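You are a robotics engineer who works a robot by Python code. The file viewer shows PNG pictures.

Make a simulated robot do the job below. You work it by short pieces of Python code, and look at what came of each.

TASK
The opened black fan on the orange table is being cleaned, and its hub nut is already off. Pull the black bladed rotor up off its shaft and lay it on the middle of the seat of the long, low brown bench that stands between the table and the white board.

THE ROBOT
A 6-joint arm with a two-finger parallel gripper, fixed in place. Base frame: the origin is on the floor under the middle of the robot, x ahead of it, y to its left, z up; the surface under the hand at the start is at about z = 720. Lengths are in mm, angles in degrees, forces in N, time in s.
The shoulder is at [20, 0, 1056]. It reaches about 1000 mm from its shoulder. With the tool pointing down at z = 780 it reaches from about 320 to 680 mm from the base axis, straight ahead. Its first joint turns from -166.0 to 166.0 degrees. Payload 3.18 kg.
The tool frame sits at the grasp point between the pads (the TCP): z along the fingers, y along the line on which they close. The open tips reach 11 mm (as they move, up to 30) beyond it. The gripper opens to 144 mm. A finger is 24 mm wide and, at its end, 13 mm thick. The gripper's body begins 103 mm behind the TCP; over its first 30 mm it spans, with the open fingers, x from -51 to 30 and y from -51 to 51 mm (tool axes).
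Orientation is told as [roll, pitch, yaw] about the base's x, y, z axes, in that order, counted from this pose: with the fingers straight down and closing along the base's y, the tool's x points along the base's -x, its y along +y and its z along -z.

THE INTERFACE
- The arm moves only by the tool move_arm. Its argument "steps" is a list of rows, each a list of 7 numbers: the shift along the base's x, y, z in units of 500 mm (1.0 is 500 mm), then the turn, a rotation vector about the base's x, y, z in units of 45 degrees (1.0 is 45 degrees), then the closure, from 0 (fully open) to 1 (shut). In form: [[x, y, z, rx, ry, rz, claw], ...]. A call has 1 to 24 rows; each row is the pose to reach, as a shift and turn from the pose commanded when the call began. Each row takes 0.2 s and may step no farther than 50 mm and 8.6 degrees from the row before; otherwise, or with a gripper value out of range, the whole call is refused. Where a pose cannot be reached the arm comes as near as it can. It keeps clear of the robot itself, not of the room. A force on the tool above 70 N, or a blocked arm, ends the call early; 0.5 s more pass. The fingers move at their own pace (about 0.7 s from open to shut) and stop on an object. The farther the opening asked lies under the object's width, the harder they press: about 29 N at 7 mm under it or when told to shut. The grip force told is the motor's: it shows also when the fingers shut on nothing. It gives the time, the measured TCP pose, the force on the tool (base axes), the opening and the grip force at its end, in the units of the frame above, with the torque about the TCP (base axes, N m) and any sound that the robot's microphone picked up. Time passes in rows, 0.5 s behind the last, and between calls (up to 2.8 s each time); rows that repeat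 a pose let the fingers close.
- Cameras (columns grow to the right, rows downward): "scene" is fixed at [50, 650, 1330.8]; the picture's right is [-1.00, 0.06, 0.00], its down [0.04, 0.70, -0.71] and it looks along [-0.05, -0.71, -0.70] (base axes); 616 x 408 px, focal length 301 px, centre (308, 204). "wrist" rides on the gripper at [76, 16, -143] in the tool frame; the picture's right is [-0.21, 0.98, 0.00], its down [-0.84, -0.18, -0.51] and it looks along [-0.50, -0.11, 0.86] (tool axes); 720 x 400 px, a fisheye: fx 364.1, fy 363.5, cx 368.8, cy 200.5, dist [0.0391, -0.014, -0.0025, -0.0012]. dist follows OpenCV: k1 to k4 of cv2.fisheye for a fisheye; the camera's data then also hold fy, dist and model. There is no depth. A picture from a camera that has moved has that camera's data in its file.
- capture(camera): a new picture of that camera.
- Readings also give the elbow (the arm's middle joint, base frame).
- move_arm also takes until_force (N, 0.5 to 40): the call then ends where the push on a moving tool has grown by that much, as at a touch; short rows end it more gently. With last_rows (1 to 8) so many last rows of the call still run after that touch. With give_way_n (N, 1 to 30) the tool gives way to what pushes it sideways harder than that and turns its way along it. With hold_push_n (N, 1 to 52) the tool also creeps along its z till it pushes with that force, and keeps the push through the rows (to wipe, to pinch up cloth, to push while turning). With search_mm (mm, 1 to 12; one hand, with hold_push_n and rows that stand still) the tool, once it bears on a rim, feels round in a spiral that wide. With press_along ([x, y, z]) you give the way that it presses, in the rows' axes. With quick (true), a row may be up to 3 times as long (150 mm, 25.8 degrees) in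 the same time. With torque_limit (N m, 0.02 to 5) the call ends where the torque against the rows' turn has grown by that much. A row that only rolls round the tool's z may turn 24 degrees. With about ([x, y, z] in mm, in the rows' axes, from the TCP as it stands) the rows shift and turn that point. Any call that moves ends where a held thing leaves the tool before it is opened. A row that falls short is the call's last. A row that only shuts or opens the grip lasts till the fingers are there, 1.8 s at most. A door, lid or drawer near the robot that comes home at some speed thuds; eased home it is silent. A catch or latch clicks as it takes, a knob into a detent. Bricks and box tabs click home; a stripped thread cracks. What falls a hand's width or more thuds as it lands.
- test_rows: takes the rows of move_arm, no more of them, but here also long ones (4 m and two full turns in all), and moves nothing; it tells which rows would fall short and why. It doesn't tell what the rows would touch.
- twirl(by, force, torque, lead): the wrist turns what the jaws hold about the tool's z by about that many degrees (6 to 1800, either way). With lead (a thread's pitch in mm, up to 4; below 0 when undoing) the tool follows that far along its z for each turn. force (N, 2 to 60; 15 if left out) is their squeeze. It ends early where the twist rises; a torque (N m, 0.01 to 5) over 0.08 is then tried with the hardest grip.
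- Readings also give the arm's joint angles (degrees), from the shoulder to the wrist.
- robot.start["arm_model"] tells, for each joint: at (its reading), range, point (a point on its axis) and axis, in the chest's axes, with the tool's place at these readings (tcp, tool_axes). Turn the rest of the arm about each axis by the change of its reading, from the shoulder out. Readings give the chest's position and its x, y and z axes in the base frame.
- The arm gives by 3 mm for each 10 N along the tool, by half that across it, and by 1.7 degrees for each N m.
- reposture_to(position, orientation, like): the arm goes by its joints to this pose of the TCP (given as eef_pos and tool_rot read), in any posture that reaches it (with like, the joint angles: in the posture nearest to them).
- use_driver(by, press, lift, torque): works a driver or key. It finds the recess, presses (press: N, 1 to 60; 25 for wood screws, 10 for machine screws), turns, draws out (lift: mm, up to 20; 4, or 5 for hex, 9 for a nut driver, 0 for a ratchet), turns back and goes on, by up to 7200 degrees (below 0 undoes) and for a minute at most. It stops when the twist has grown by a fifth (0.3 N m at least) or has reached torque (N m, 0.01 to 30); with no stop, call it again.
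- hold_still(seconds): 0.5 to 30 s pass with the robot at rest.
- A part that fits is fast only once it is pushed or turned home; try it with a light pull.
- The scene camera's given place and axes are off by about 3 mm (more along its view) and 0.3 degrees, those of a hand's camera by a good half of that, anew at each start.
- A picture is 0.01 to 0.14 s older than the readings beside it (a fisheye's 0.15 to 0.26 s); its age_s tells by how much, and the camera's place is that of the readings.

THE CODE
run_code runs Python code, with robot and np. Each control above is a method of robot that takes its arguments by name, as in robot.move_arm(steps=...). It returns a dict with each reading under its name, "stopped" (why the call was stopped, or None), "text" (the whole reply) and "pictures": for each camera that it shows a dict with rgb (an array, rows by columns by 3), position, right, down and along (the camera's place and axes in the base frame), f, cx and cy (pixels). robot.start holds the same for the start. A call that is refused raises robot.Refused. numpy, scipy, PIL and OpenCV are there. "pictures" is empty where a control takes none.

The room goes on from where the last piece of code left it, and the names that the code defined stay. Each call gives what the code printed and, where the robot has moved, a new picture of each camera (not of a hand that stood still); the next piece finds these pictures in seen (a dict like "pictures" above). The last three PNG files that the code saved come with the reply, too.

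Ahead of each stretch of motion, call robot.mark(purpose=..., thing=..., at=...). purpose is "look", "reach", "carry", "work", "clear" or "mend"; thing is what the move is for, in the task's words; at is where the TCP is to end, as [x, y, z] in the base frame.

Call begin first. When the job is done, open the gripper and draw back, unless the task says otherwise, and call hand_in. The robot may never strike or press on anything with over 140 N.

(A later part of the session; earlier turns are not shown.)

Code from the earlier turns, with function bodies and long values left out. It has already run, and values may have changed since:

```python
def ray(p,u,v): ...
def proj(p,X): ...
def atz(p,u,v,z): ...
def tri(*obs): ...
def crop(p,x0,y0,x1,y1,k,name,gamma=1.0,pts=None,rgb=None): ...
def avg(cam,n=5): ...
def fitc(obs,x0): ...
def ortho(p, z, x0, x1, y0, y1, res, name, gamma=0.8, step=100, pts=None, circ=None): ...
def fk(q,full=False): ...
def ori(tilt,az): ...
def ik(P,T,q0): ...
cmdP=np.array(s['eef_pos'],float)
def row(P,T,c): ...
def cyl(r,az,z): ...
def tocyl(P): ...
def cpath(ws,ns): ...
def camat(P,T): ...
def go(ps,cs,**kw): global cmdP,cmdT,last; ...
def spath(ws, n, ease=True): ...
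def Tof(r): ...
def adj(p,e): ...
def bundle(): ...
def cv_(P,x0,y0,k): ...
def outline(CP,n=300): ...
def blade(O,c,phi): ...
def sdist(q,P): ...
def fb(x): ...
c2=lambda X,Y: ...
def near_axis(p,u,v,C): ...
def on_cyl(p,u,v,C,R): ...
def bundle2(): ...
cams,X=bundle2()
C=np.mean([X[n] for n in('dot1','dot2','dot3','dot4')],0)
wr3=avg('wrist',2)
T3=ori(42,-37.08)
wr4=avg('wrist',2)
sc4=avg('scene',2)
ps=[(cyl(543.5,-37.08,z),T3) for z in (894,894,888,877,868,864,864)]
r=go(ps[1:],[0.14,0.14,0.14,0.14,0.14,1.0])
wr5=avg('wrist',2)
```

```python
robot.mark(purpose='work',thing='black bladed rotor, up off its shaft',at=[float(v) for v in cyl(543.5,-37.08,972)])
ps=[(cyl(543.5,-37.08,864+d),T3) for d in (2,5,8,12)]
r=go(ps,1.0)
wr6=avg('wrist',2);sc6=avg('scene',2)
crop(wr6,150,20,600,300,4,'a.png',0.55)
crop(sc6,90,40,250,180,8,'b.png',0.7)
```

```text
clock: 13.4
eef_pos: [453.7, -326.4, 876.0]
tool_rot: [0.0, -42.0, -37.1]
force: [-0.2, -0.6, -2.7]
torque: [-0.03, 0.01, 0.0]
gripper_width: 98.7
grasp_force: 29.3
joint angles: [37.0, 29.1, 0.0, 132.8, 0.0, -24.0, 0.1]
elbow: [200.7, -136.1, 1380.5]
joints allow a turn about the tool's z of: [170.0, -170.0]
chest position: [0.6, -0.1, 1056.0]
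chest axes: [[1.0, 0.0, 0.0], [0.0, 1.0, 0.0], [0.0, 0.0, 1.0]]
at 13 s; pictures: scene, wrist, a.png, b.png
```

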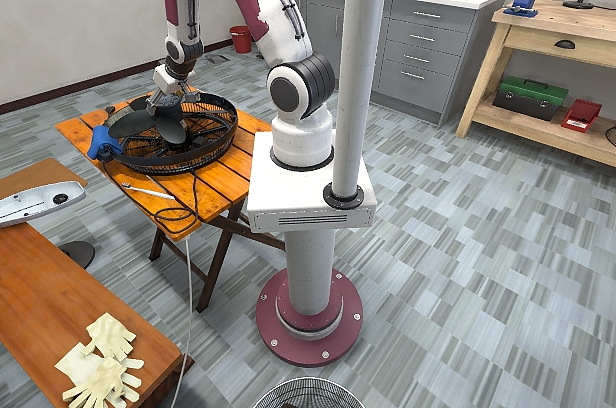

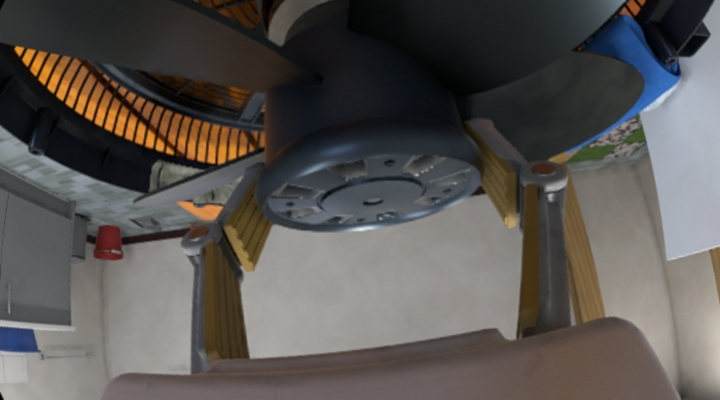

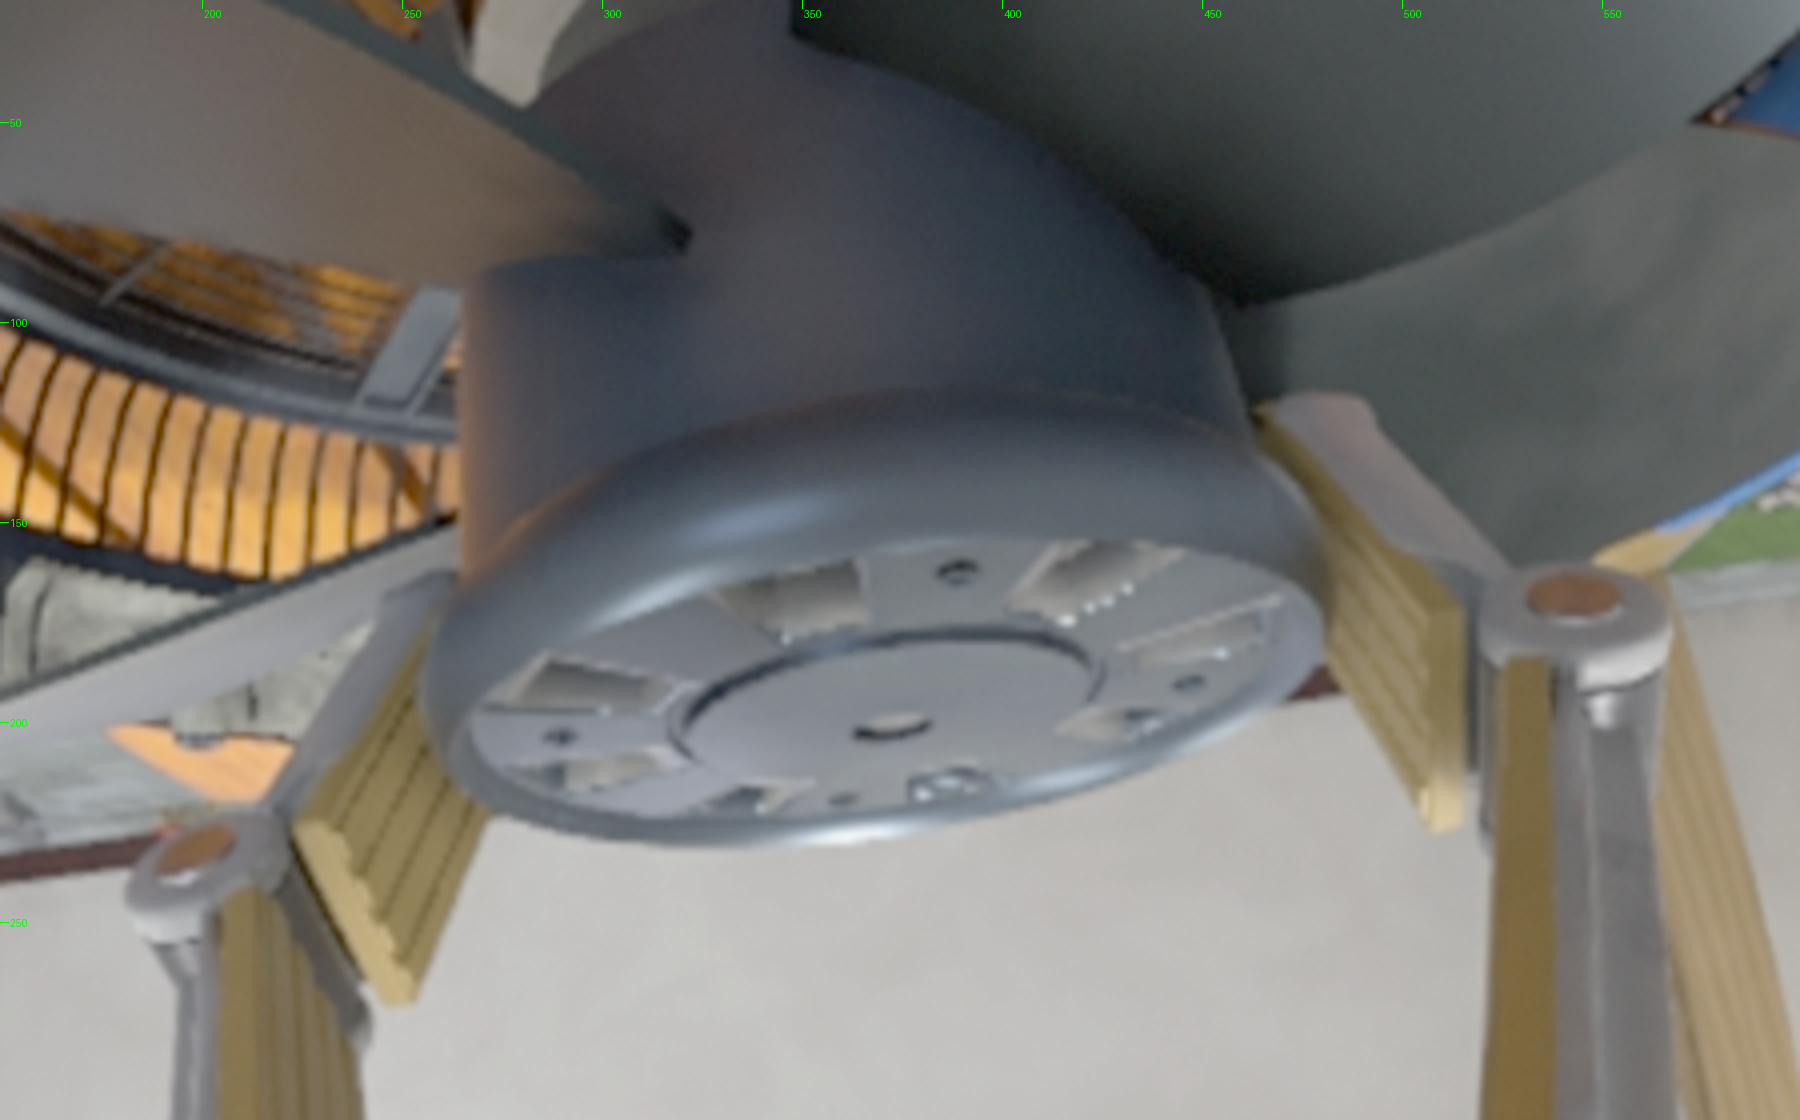

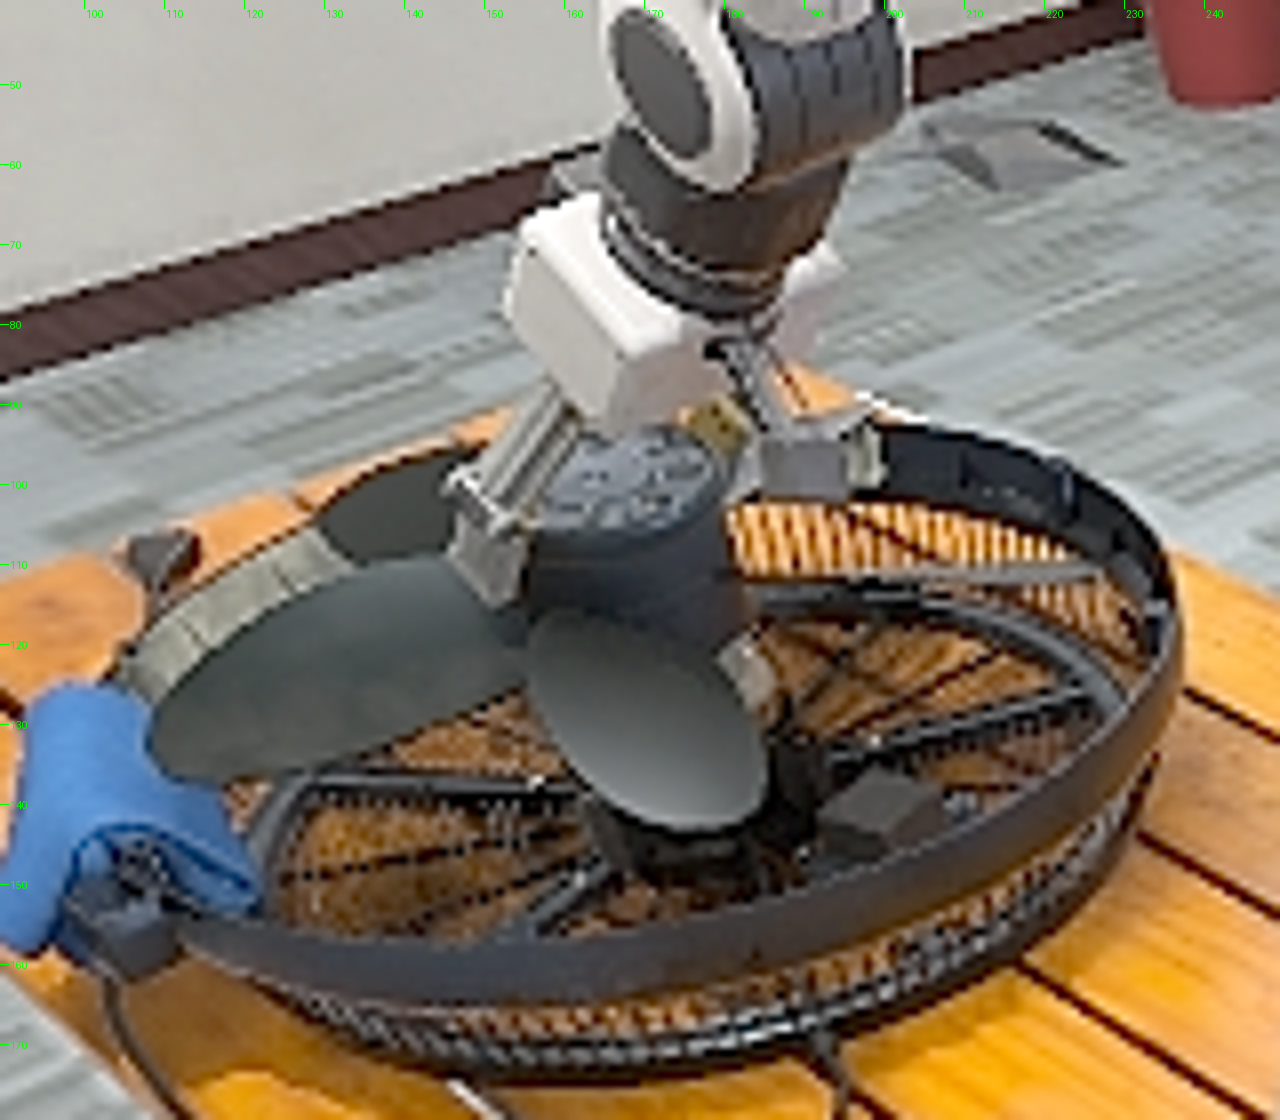

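```python
def plane(p,a,b):
    o,d1=ray(p,*a);_,d2=ray(p,*b);n=np.cross(d1,d2);n/=np.linalg.norm(n);return n,n@o
o,d=ray(cams['w2'],657,251)
for k,a,b in(('w0',(680,397),(719,366)),('w1',(627,317),(719,262)),('w1',(553,210),(563,265))):
    n,c=plane(cams[k],a,b);print('top corner',o+d*(c-n@o)/(n@d))
print('near bottom',atz(cams['w0'],607,24,0),atz(cams['w0'],592,55,0))
print('white thing far end', atz(cams['w2'],666,78,480),atz(cams['w2'],645,104,480))
zb=441
e=[atz(cams['w0'],632,96,zb),atz(cams['w0'],557,30.5,zb),atz(cams['w0'],455,333,zb),atz(cams['s'],0,340,zb),atz(cams['s'],55,407,zb),atz(cams['s'],27,221,zb),atz(cams['s'],172,342,zb),atz(cams['w1'],461,200,zb),atz(cams['w1'],518,197,zb)]
U=(e[5]-e[6]);U/=np.linalg.norm(U);N=np.array([-U[1],U[0],0]);print(U,N)
for p in e:print(p,round(p@U),round(p@N))
ortho(cams['w0'],0,-200,2200,-600,1400,2,'a.png',step=200);
ortho(cams['s'],0,-200,2200,-600,1400,2,'b.png',step=200);
```

```text
top corner [1300.85 -219.19  969.01]
top corner [1840.99 -228.96  970.05]
top corner [1716.79 -226.71  969.81]
near bottom [435.48 750.06   0.  ] [540.29 681.35   0.  ]
white thing far end [1517.07    0.89  480.  ] [1657.65  -92.78  480.  ]
[ 0.8 -0.6  0. ] [0.6 0.8 0. ]
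[541.39 514.79 441.  ] 128 736
[381.71 319.42 441.  ] 116 484
[1198.27   31.87  441.  ] 943 740
[906.74 248.42 441.  ] 580 740
[662.64 428.1  441.  ] 277 739
[1104.9  -227.61  441.  ] 1023 476
[412.07 286.37 441.  ] 160 476
[1377.68 -418.21  441.  ] 1356 485
[1523.17 -244.11  441.  ] 1369 711
at 13 s; pictures: a.png, b.png
```

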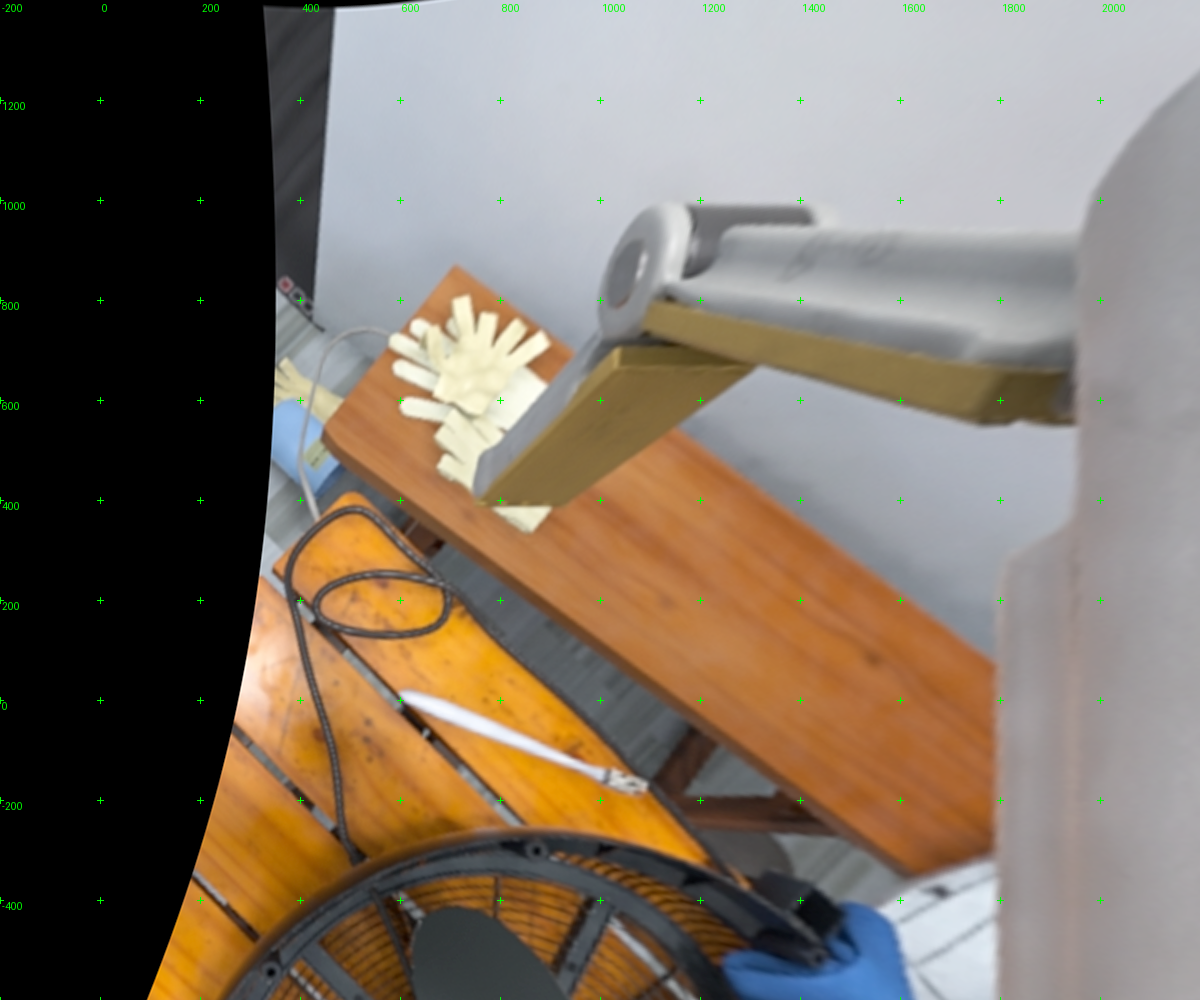

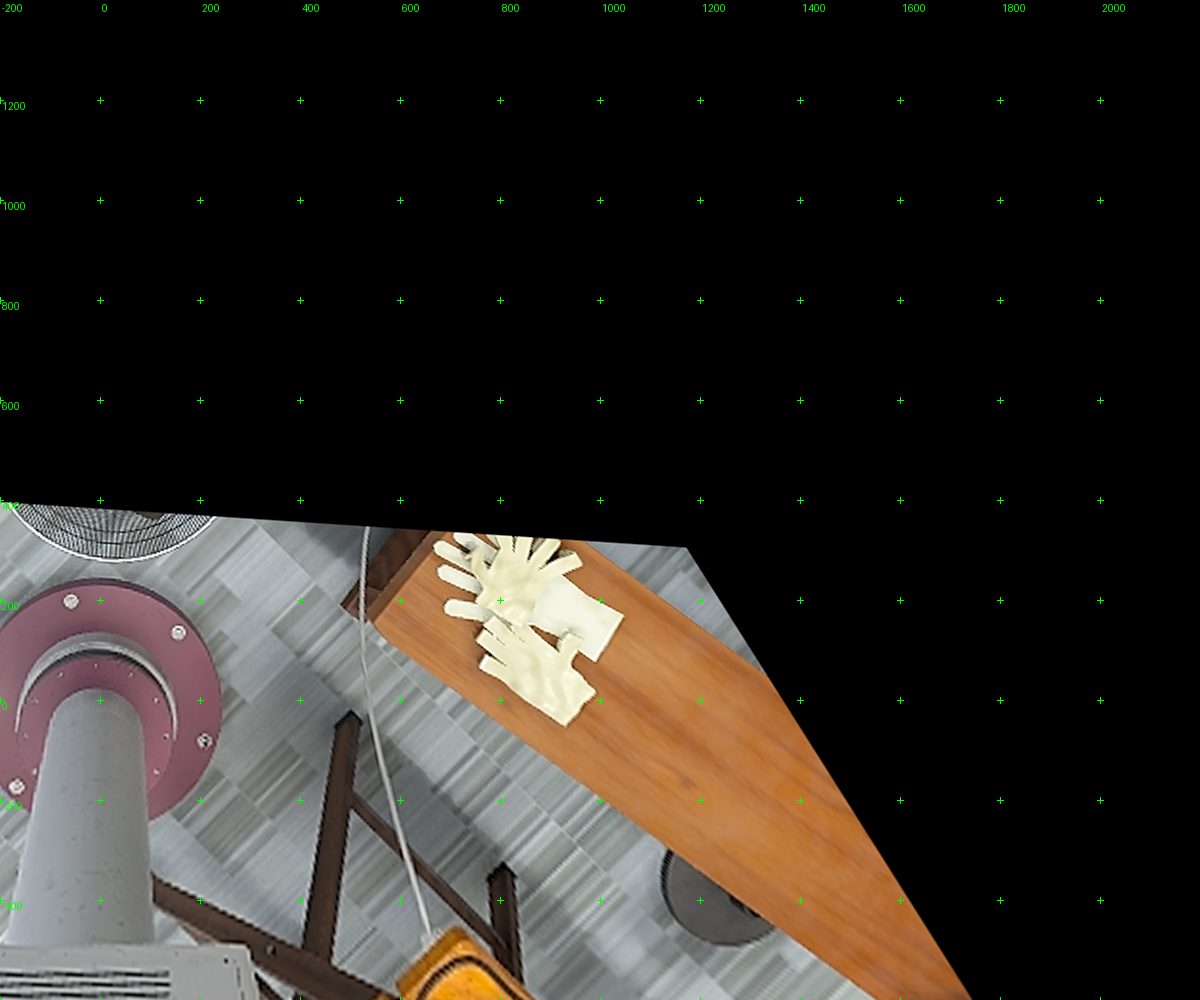

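```python
for k,a in(('w0',(682,398)),('w0',(719,366)),('w1',(627,317)),('w1',(719,262))):
    p=atz(cams[k],*a,970);print(k,p,round(p@U),round(p@N))
MID=U*742+N*608;print(MID,tocyl(MID))
ta=atz(cams['s'],174,236,720);tb=atz(cams['s'],55,125,720);print('table edge',ta,tb)
te=ta+np.linspace(0,1,300)[:,None]*(tb-ta)
def clear(q):
    P,T,pts=fk(q,True)
    seg=np.vstack([pts[4]+np.linspace(-.4,1,40)[:,None]*(pts[5]-pts[4]),pts[5]+np.linspace(0,.6,20)[:,None]*(P-pts[5])])
    cam=P+T@[85,16,-155]
    return round(np.linalg.norm(seg[:,None]-te[None],axis=2).min()),round(np.linalg.norm(te-pts[3],axis=1).min()),round(np.linalg.norm(te-cam,axis=1).min())
lift=[(cyl(543.5,-37.08,z),T3) for z in (882,892,906,922,938,954)]
AZ=4.0
wc=[[543.5,-37.08,954,42],[548,-35.5,985,42],[620,-22,990,42],[730,-6,930,42],[790,2.5,830,42],[812,AZ,700,42],[816,AZ,545,42]]
car=spath(wc,22)
q=np.array(last['joint angles'])
for P,T in lift+car+[(cyl(816,AZ,503),ori(42,AZ))]:
    q,er=ik(P,T,q);print(P.round(),q,er,clear(q),round(np.linalg.norm((te-P)[:,:2],axis=1).min()),round(np.linalg.norm((C-P)[:2])))
print(robot.test_rows(steps=[row(P,T,1) for P,T in lift[-1:]+car+[(cyl(816,AZ,497),ori(42,AZ))]])['text'])
```

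```text
w0 [832.51 343.34 970.  ] 464 772
w0 [770.58 392.63 970.  ] 385 774
w1 [1511.72  -29.17  970.  ] 1231 877
w1 [1158.24  184.88  970.  ] 820 839
[958.17  46.22   0.  ] [939.31   2.82   0.  ]
table edge [361.43 126.82 720.  ] [ 967.71 -475.09  720.  ]
[ 454. -328.  882.] [ 37.1  28.1   0.  132.8  -0.  -22.9   0. ] 0.0 (360, 730, 344) 258 2
[ 454. -328.  892.] [ 37.1  26.6   0.  132.6  -0.  -21.2   0. ] 0.0 (367, 736, 351) 258 2
[ 454. -328.  906.] [ 37.1  24.5   0.  132.3  -0.  -18.9   0. ] 0.0 (377, 743, 360) 258 2
[ 454. -328.  922.] [ 37.1  22.2   0.  131.9  -0.  -16.1   0. ] 0.0 (388, 751, 371) 258 2
[ 454. -328.  938.] [ 37.1  20.    0.  131.3  -0.  -13.3   0. ] 0.0 (400, 758, 382) 258 2
[ 454. -328.  954.] [ 37.1  17.9   0.  130.7  -0.  -10.5   0. ] 0.0 (411, 764, 394) 258 2
[ 459. -323.  973.] [ 36.4  15.6   0.  129.4  -0.1  -7.    0.1] 0.0 (423, 770, 406) 251 7
[ 475. -312.  986.] [ 34.5  14.8   0.  127.5  -0.1  -4.3   0.1] 0.0 (423, 770, 407) 232 26
[ 508. -293.  988.] [ 31.   16.5   0.  124.3  -0.2  -2.8   0.1] 0.0 (407, 762, 393) 195 64
[ 547. -267.  990.] [ 26.9  18.9   0.  120.1  -0.4  -1.    0.4] 0.0 (388, 750, 376) 149 112
[ 586. -239.  990.] [ 22.9  21.4   0.  115.7   0.4   0.9  -0.4] 0.0 (372, 737, 361) 102 159
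[ 618. -213.  988.] [ 19.6  23.9   0.  111.7   0.2   2.3  -0.2] 0.0 (360, 724, 347) 60 201
[ 650. -185.  981.] [ 16.3  27.    0.  107.8   0.1   3.2  -0.1] 0.0 (345, 707, 330) 18 243
[ 680. -155.  970.] [ 13.2  30.6   0.  103.8   0.1   3.6  -0.1] 0.0 (329, 688, 312) 24 285
[ 708. -125.  955.] [10.3 34.3  0.  99.8  0.1  3.9 -0.1] 0.0 (315, 666, 294) 66 326
[733. -94. 939.] [ 7.5 38.   0.  95.9  0.1  4.1 -0.1] 0.0 (305, 644, 278) 105 365
[755. -63. 923.] [ 4.9 41.6  0.  92.1  0.1  4.3 -0.1] 0.0 (298, 622, 265) 142 401
[775. -29. 900.] [ 2.2 45.7  0.  88.2  0.1  4.2 -0.1] 0.0 (291, 596, 251) 181 439
[792.   4. 873.] [-0.3 50.2  0.  84.2  0.1  3.7 -0.1] 0.0 (285, 567, 238) 216 475
[805.  29. 843.] [-2.1 54.7  0.  80.4  0.1  2.9 -0.1] 0.0 (278, 538, 225) 243 501
[815.  41. 809.] [-2.9 59.3  0.  77.1  0.2  1.6 -0.2] 0.0 (265, 508, 207) 258 517
[823.  50. 768.] [-3.6 64.7  0.  73.1  2.2  0.1 -2.2] 0.0 (252, 472, 190) 270 529
[828.  56. 723.] [-3.9 70.5  0.  68.8 -0.2 -1.3  0.2] 0.0 (232, 433, 174) 278 537
[831.  57. 681.] [-4.  76.   0.  64.4 -0.1 -2.4  0.1] 0.0 (211, 396, 167) 281 539
[832.  57. 639.] [-4.  81.8  0.  59.2 -0.1 -3.   0.1] 0.0 (188, 356, 169) 282 540
[834.  57. 596.] [-4.  88.2  0.  52.4 -0.1 -2.6  0.1] 0.0 (166, 312, 180) 283 541
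[834.  57. 562.] [-4.  94.   0.  45.4 -0.2 -1.4  0.2] 0.0 (147, 273, 196) 283 541
[834.  57. 545.] [-4.  97.2  0.  41.  -1.  -0.3  1. ] 0.0 (137, 252, 205) 283 542
[834.  57. 503.] [ -4.  108.2   0.   23.6   0.    6.2  -0. ] 0.0 (102, 186, 231) 283 542
every row is in reach
at 13 s; pictures: scene, wrist
```

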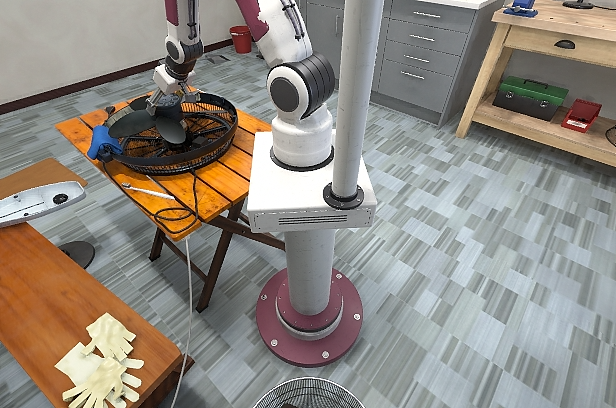

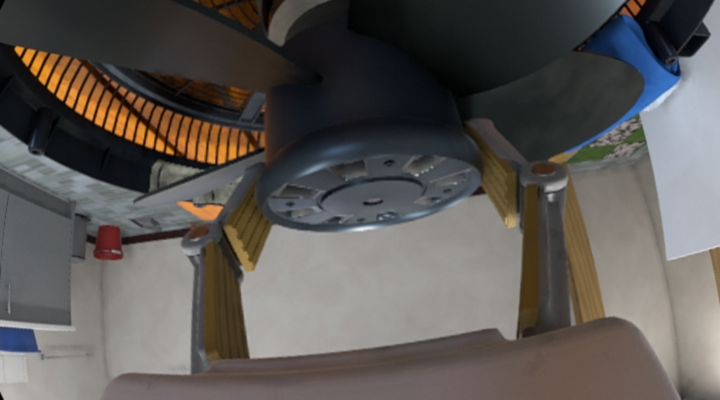

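```python
AZ=3.8
robot.mark(purpose='work',thing='black bladed rotor, up off its shaft',at=[float(v) for v in cyl(543.5,-37.08,958)])
r=go([(cyl(543.5,-37.08,z),T3) for z in (882,893,909,927,945,958)],1.0)
assert r['stopped'] is None and r['grasp_force']>20 and -5<r['force'][2]<-1.2 and 96<r['gripper_width']<101
wc=[[543.5,-37.08,958,42],[548,-35.5,985,42],[620,-22,990,42],[730,-6,930,42],[790,2.3,830,42],[812,AZ,700,42],[816,AZ,540,42]]
car=spath(wc,24)
t=robot.test_rows(steps=[row(P,T,1) for P,T in car])['text'];print(t);assert t.startswith('every')
robot.mark(purpose='carry',thing='black bladed rotor, to the seat of the brown bench',at=[float(v) for v in cyl(816,AZ,503)])
r=go(car,1.0)
wr7=avg('wrist',2);sc7=avg('scene',2)
crop(sc7,0,100,280,380,5,'a.png',0.8)
crop(wr7,0,0,720,400,2,'b.png',0.7)
```

```text
clock: 15.2
eef_pos: [454.0, -327.1, 958.8]
tool_rot: [0.0, -42.0, -37.1]
force: [-1.0, 0.2, -1.8]
torque: [0.02, 0.0, 0.01]
gripper_width: 98.7
grasp_force: 28.9
joint angles: [37.1, 17.3, 0.0, 130.5, -0.2, -9.9, 0.3]
elbow: [142.2, -93.7, 1421.8]
joints allow a turn about the tool's z of: [170.0, -170.0]
chest position: [0.6, -0.1, 1056.0]
chest axes: [[1.0, 0.0, 0.0], [0.0, 1.0, 0.0], [0.0, 0.0, 1.0]]
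every row is in reach
clock: 20.5
eef_pos: [834.0, 54.8, 540.2]
tool_rot: [0.0, -42.1, 3.8]
force: [0.8, 0.3, -3.1]
torque: [0.0, 0.02, -0.01]
gripper_width: 98.7
grasp_force: 28.4
joint angles: [-3.8, 98.3, 0.0, 39.7, 2.5, -0.1, -2.4]
elbow: [399.8, 24.7, 961.0]
joints allow a turn about the tool's z of: [330.0, -330.0]
chest position: [0.7, -0.1, 1056.0]
chest axes: [[1.0, 0.0, -0.0001], [0.0, 1.0, 0.0], [0.0001, 0.0, 1.0]]
at 20 s; pictures: scene, wrist, a.png, b.png
```

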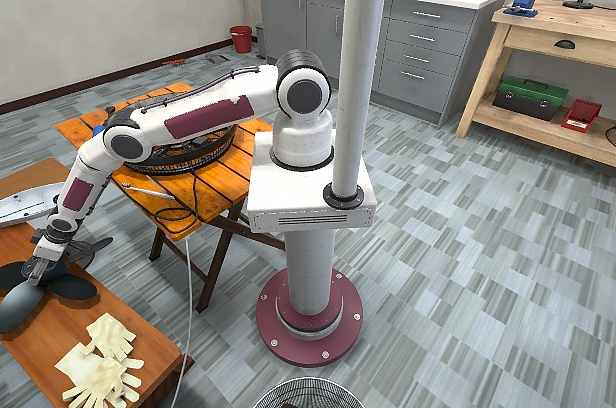

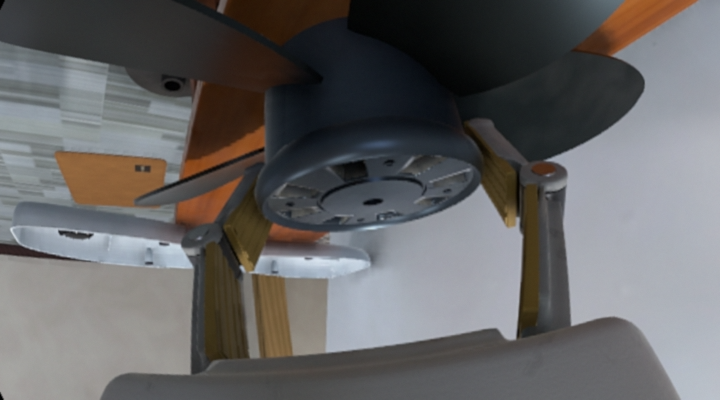

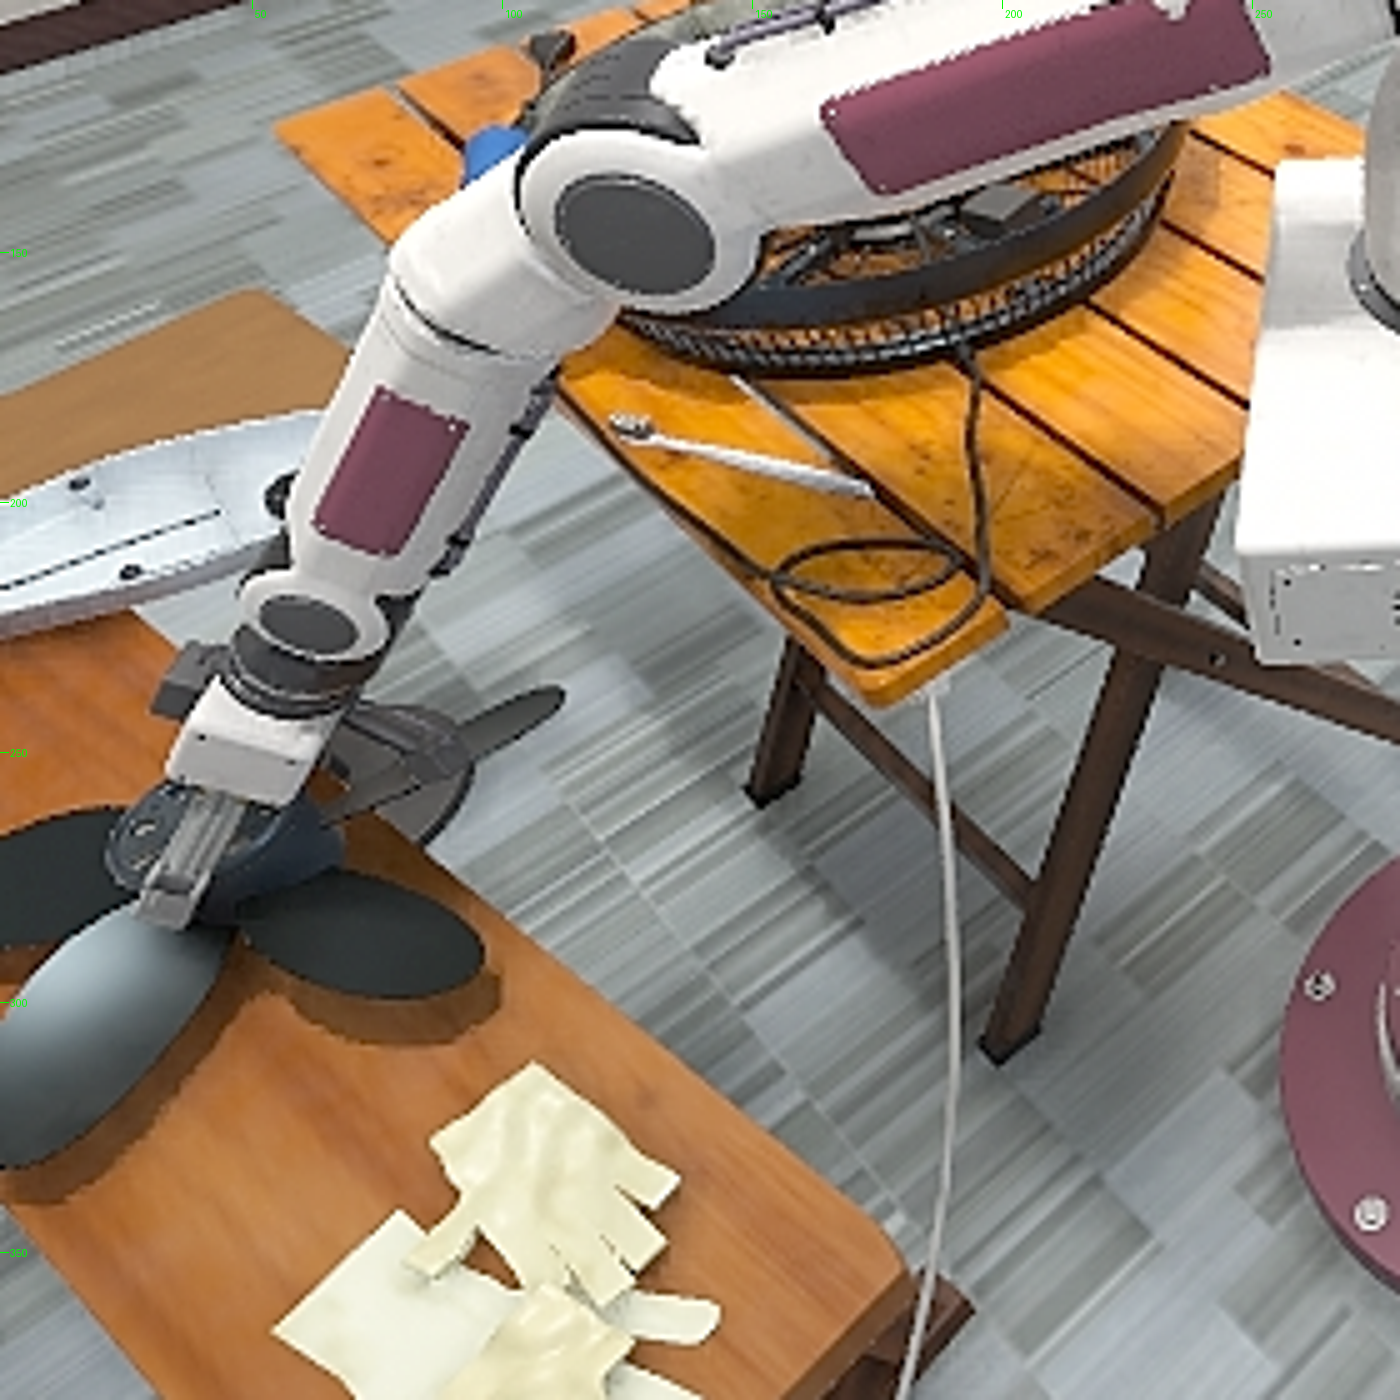

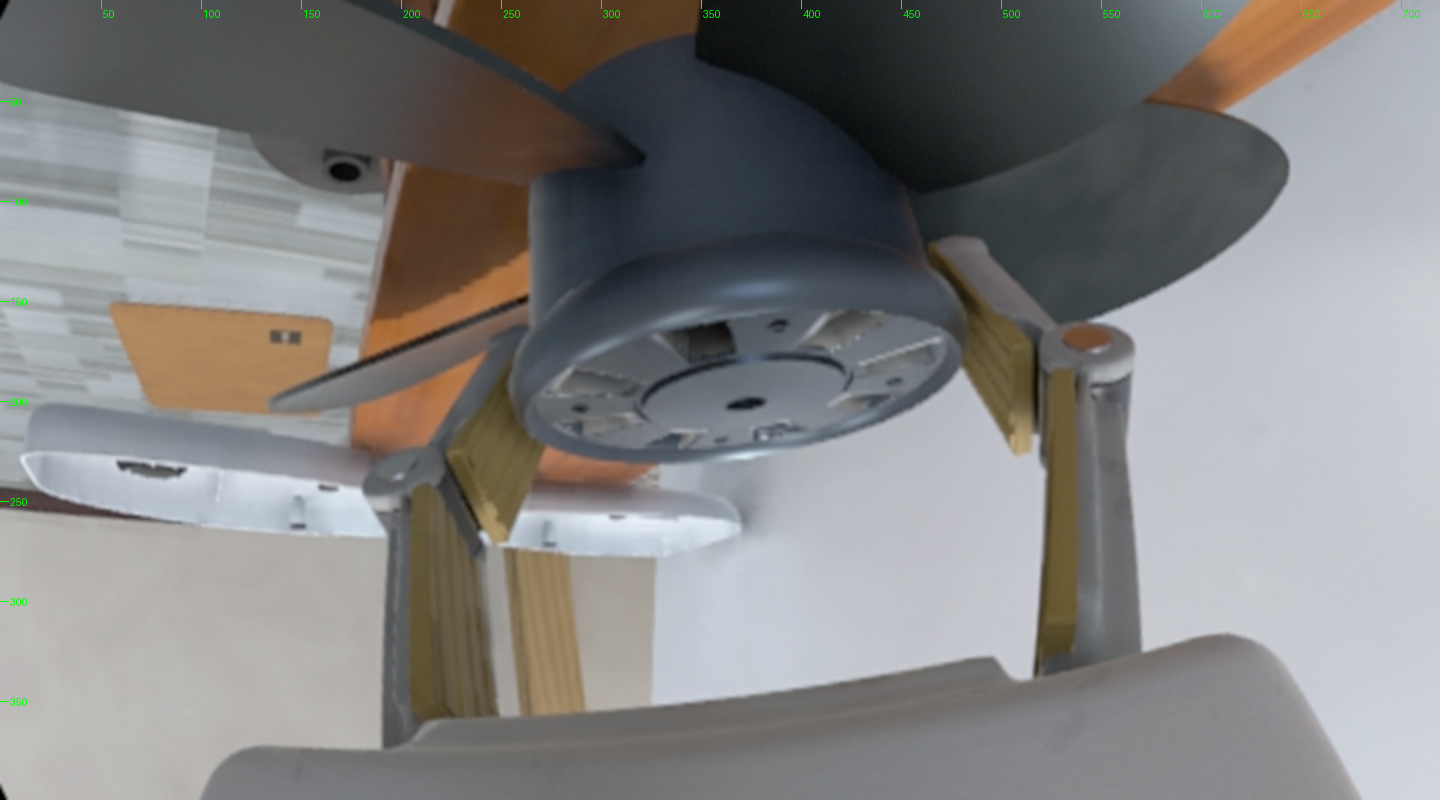

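```python
for z in (435,441,447):
    print(z,[(round(p@U),round(p@N)) for p in [atz(wr7,*a,z) for a in[(199,100),(185,160),(175,222),(615,55),(697,0)]]])
print('hub bottom rel TCP',on_cyl(wr7,330,20,cyl(817.5,AZ,0),46.5)[2]-540)
for rr_ in (816,819,822):
    ps=[(cyl(816+(rr_-816)*k/10,AZ,540-4.6*k),ori(42,AZ)) for k in range(1,11)]
    print(rr_,ik(*ps[-1],last['joint angles']),robot.test_rows(steps=[row(P,T,1) for P,T in ps])['text'])
for tilt,rr_,z in[(42,822,507),(45,826,507),(48,829,507),(50,830,507),(48,832,512),(45,830,512)]:
    q,er=ik(cyl(rr_,AZ,z),ori(tilt,AZ),last['joint angles']);print(tilt,rr_,z,q,er,clear(q))
```

```text
435 [(740, 475), (842, 474), (1052, 475), (558, 750), (470, 745)]
441 [(731, 474), (829, 474), (1032, 474), (556, 739), (471, 734)]
447 [(722, 473), (817, 473), (1011, 474), (554, 727), (473, 723)]
hub bottom rel TCP -60.30000000000001
816 (array([ -3.8, 114.2,   0. ,  12. ,   0. ,  11.7,  -0. ]), 0.7) every row is in reach
819 (array([ -3.8, 114.1,   0. ,  12. ,   0. ,  11.7,  -0. ]), 3.2) would fall short: row 10 (row 10: joint 2 at its end (1 is at the shoulder); short by 6.0 mm and 0.0 degrees; no clear posture reaches the last pose from here)
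822 (array([ -3.8, 114. ,   0. ,  12. ,   0. ,  11.6,  -0. ]), 5.7) would fall short: row 9, 10 (row 9: the arm is stretched; short by 5.0 mm and 0.0 degrees; no clear posture reaches the last pose from here)
42 822 507 [ -3.8 111.3   0.   15.9   0.   10.8  -0. ] 0.0 (97, 171, 231)
45 826 507 [ -3.8 111.    0.   18.3   0.1   5.6  -0.1] 0.0 (93, 172, 237)
48 829 507 [ -3.8 111.2   0.   20.    0.4   0.8  -0.4] 0.0 (86, 171, 244)
50 830 507 [ -3.8 111.1   0.   21.6  -0.1  -2.8   0.1] 0.0 (82, 172, 248)
48 832 512 [ -3.8 110.8   0.   19.8   0.2   1.3  -0.2] 0.0 (90, 173, 242)
45 830 512 [ -3.8 112.8   0.   13.4   0.    8.8  -0. ] 0.0 (91, 164, 236)
at 20 s; pictures: scene, wrist
```

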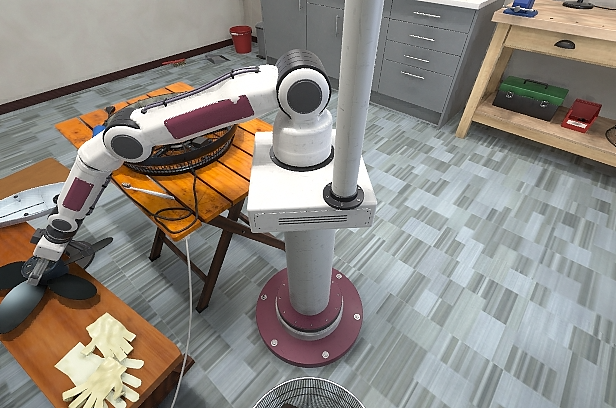

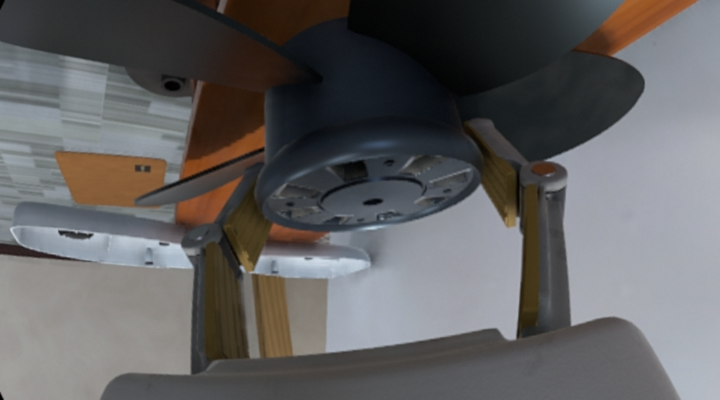

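```python
TB=ori(42,AZ)
ps=[(cyl(r_,AZ,z),TB) for r_,z in[(815.6,535),(815.2,530),(814.8,525),(814.4,520),(814,515),(813.6,510),(813.2,506),(813,503),(813,501),(813,499),(813,497),(813,495)]]
robot.mark(purpose='carry',thing='black bladed rotor, down onto the seat',at=[float(v) for v in cyl(813,AZ,500)])
r=go(ps,1.0,until_force=3.5)
wr8=avg('wrist',2);sc8=avg('scene',2)
crop(sc8,0,100,280,380,5,'a.png',0.8)
```

```text
clock: 22.6
eef_pos: [830.8, 54.4, 508.9]
tool_rot: [0.0, -42.0, 3.7]
force: [0.5, -0.1, -1.7]
torque: [0.06, 0.0, 0.03]
gripper_width: 98.7
grasp_force: 28.8
joint angles: [-3.9, 104.5, 0.0, 31.0, -1.9, 2.5, 2.0]
elbow: [390.9, 25.8, 922.8]
joints allow a turn about the tool's z of: [180.0, -190.0]
chest position: [0.6, -0.1, 1056.0]
chest axes: [[1.0, 0.0, 0.0], [0.0, 1.0, 0.0], [0.0, 0.0, 1.0]]
stopped in row 8: the force on the tool changed by as much as was asked; the commanded pose now lies on the row's line, as far along as the tool got
at 23 s; pictures: scene, wrist, a.png
```

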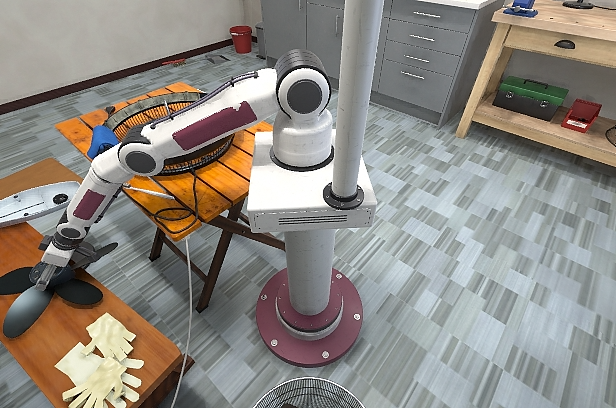

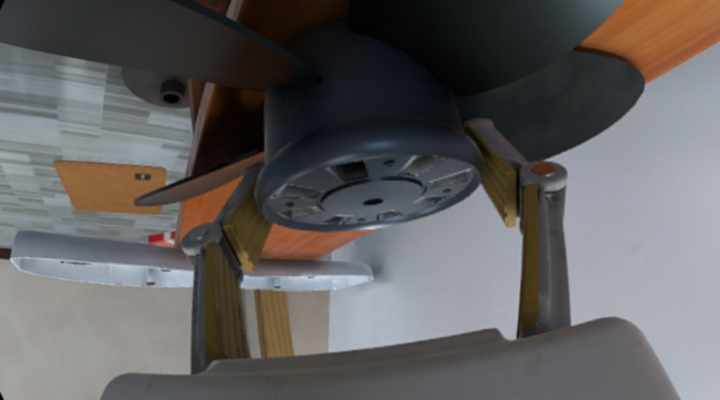

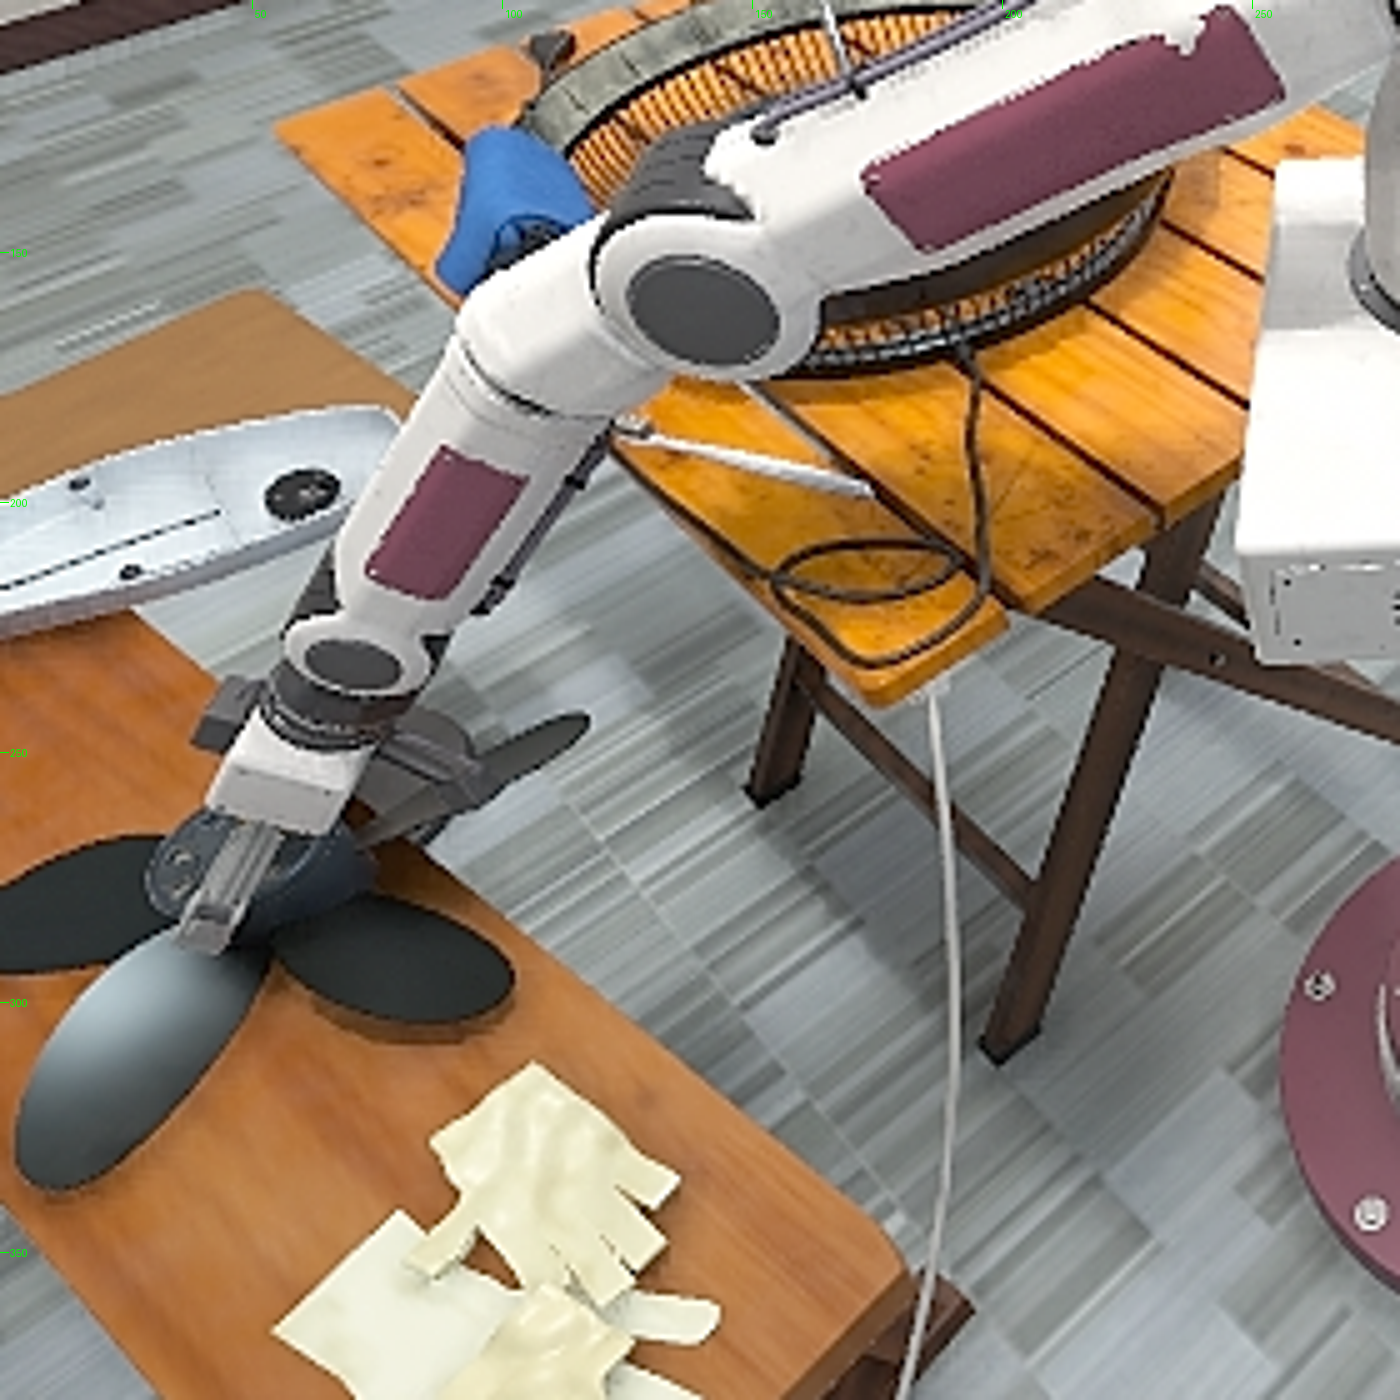

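```python
cmdP=cyl(813.4,AZ,508.9);cmdT=TB
def tipw(rc,az,zc,t,L=29.5):
    a=np.radians(t);return [rc-L*np.sin(a)-12*np.cos(a),az,zc+L*np.cos(a)-12*np.sin(a),t]
wp0=tipw(757,AZ,509,34);wp1=tipw(866,3.1,510,47);print(wp0,wp1)
W_=lambda w:(cyl(*w[:3]),ori(w[3],w[1]))
back=[W_(w) for w in [[813.4,AZ,507.6,42],[813.4,AZ,507.6,42],[808,AZ,516,41.5],[794,AZ,526,40],[772,AZ,530,38],[750,AZ,529,36],[735,AZ,527.5,34.5],wp0]]
cb=[1,.18,.18,.18,.18,.18,.45,.75]
fr=np.cumsum([.5,.7,.8,1,1,1,1,1,1,1,1,.9,.7,.5,.3]);fr/=fr[-1]
push=[W_(tipw(757+109*f,AZ-.7*f,509+f,34+13*f)) for f in fr]
q=np.array(last['joint angles'])
for P,T in back+push:
    q,er=ik(P,T,q);print(P.round(),q,er,clear(q))
print(robot.test_rows(steps=[row(P,T,1) for P,T in back+push])['text'])
```

```text
[np.float64(730.5553584769525), 3.8, np.float64(526.7462935487248), 34] [np.float64(836.2410854814846), 3.1, np.float64(521.3427072024136), 47]
[832.  54. 508.] [ -3.8 105.4   0.   29.3   0.1   3.3  -0.1] 0.0 (107, 202, 226)
[832.  54. 508.] [ -3.8 105.4   0.   29.3   0.1   3.3  -0.1] 0.0 (107, 202, 226)
[826.  54. 516.] [ -3.8 101.6   0.   36.3   0.4   0.6  -0.5] 0.0 (116, 224, 216)
[812.  53. 526.] [-3.8 96.7  0.  45.4 -0.1 -2.1  0.1] 0.0 (123, 255, 200)
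[790.  51. 530.] [-3.8 92.6  0.  54.  -0.1 -4.7  0.1] 0.0 (122, 282, 182)
[768.  50. 529.] [-3.8 90.   0.  60.2 -0.  -6.2  0. ] 0.0 (115, 300, 168)
[753.  49. 528.] [-3.8 88.6  0.  63.7 -0.  -6.8  0. ] 0.0 (110, 309, 159)
[749.  48. 527.] [-3.8 88.3  0.  64.6 -0.  -6.9  0. ] 0.0 (109, 311, 157)
[753.  48. 527.] [-3.8 88.8  0.  63.6 -0.  -6.9  0. ] 0.0 (109, 308, 160)
[759.  48. 526.] [-3.7 89.4  0.  62.2 -0.  -6.9  0. ] 0.0 (110, 304, 164)
[766.  48. 526.] [-3.7 90.2  0.  60.6 -0.  -6.9  0. ] 0.0 (111, 299, 169)
[774.  48. 526.] [-3.6 91.3  0.  58.4 -0.  -6.8  0. ] 0.0 (112, 291, 175)
[783.  48. 525.] [-3.6 92.4  0.  56.  -0.  -6.7  0. ] 0.0 (114, 284, 181)
[792.  47. 525.] [-3.5 93.6  0.  53.6 -0.  -6.4  0. ] 0.0 (114, 276, 186)
[800.  47. 524.] [-3.5 94.9  0.  50.9 -0.  -6.1  0. ] 0.0 (114, 267, 193)
[809.  47. 524.] [-3.4 96.4  0.  47.9 -0.1 -5.6  0. ] 0.0 (114, 258, 199)
[817.  47. 523.] [-3.4 97.9  0.  44.7 -0.1 -5.   0.1] 0.0 (114, 248, 205)
[826.  46. 523.] [-3.3 99.7  0.  41.  -0.1 -4.1  0.1] 0.0 (112, 237, 211)
[834.  46. 522.] [ -3.2 101.7   0.   36.8  -0.1  -3.    0.1] 0.0 (110, 224, 217)
[842.  46. 522.] [ -3.2 103.9   0.   32.2  -0.2  -1.5   0.2] 0.0 (107, 211, 223)
[848.  46. 522.] [ -3.1 106.    0.   27.6   1.4   0.2  -1.4] 0.0 (104, 199, 227)
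[852.  45. 521.] [ -3.1 108.1   0.   23.2   0.1   2.   -0.2] 0.0 (100, 188, 231)
[855.  45. 521.] [ -3.1 109.9   0.   19.4   0.1   3.7  -0.1] 0.0 (96, 179, 233)
every row is in reach
at 23 s; pictures: scene, wrist
```

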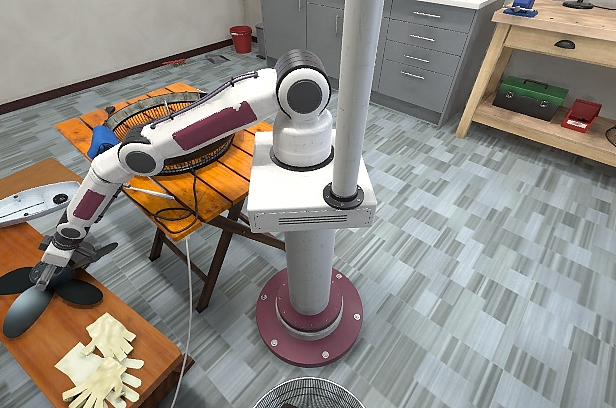

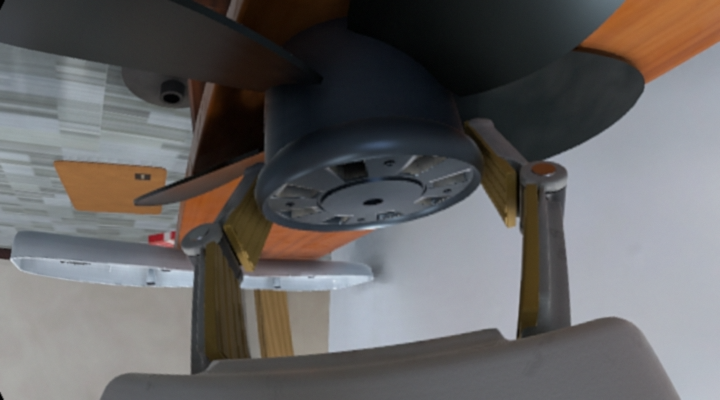

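```python
robot.mark(purpose='clear',thing='black bladed rotor, let go on the seat',at=[float(v) for v in back[-1][0]])
r=go(back,[1,.18,.18,.18,.18,.18,.35,.75])
wr9=avg('wrist',2);sc9=avg('scene',2)
crop(sc9,0,200,160,360,8,'a.png',0.7)
crop(wr9,150,0,600,280,4,'b.png',0.55)
```

```text
clock: 25.8
eef_pos: [748.7, 49.6, 527.9]
tool_rot: [0.1, -34.0, 3.8]
force: [0.8, 0.0, 0.5]
torque: [-0.01, -0.01, -0.03]
gripper_width: 35.5
grasp_force: 0.0
joint angles: [-3.8, 88.3, 0.0, 64.6, -0.3, -6.9, 0.3]
elbow: [415.6, 28.7, 1029.3]
joints allow a turn about the tool's z of: [180.0, -170.0]
chest position: [0.6, -0.1, 1056.0]
chest axes: [[1.0, 0.0, 0.0], [0.0, 1.0, 0.0], [0.0, 0.0, 1.0]]
at 26 s; pictures: scene, wrist, a.png, b.png
```

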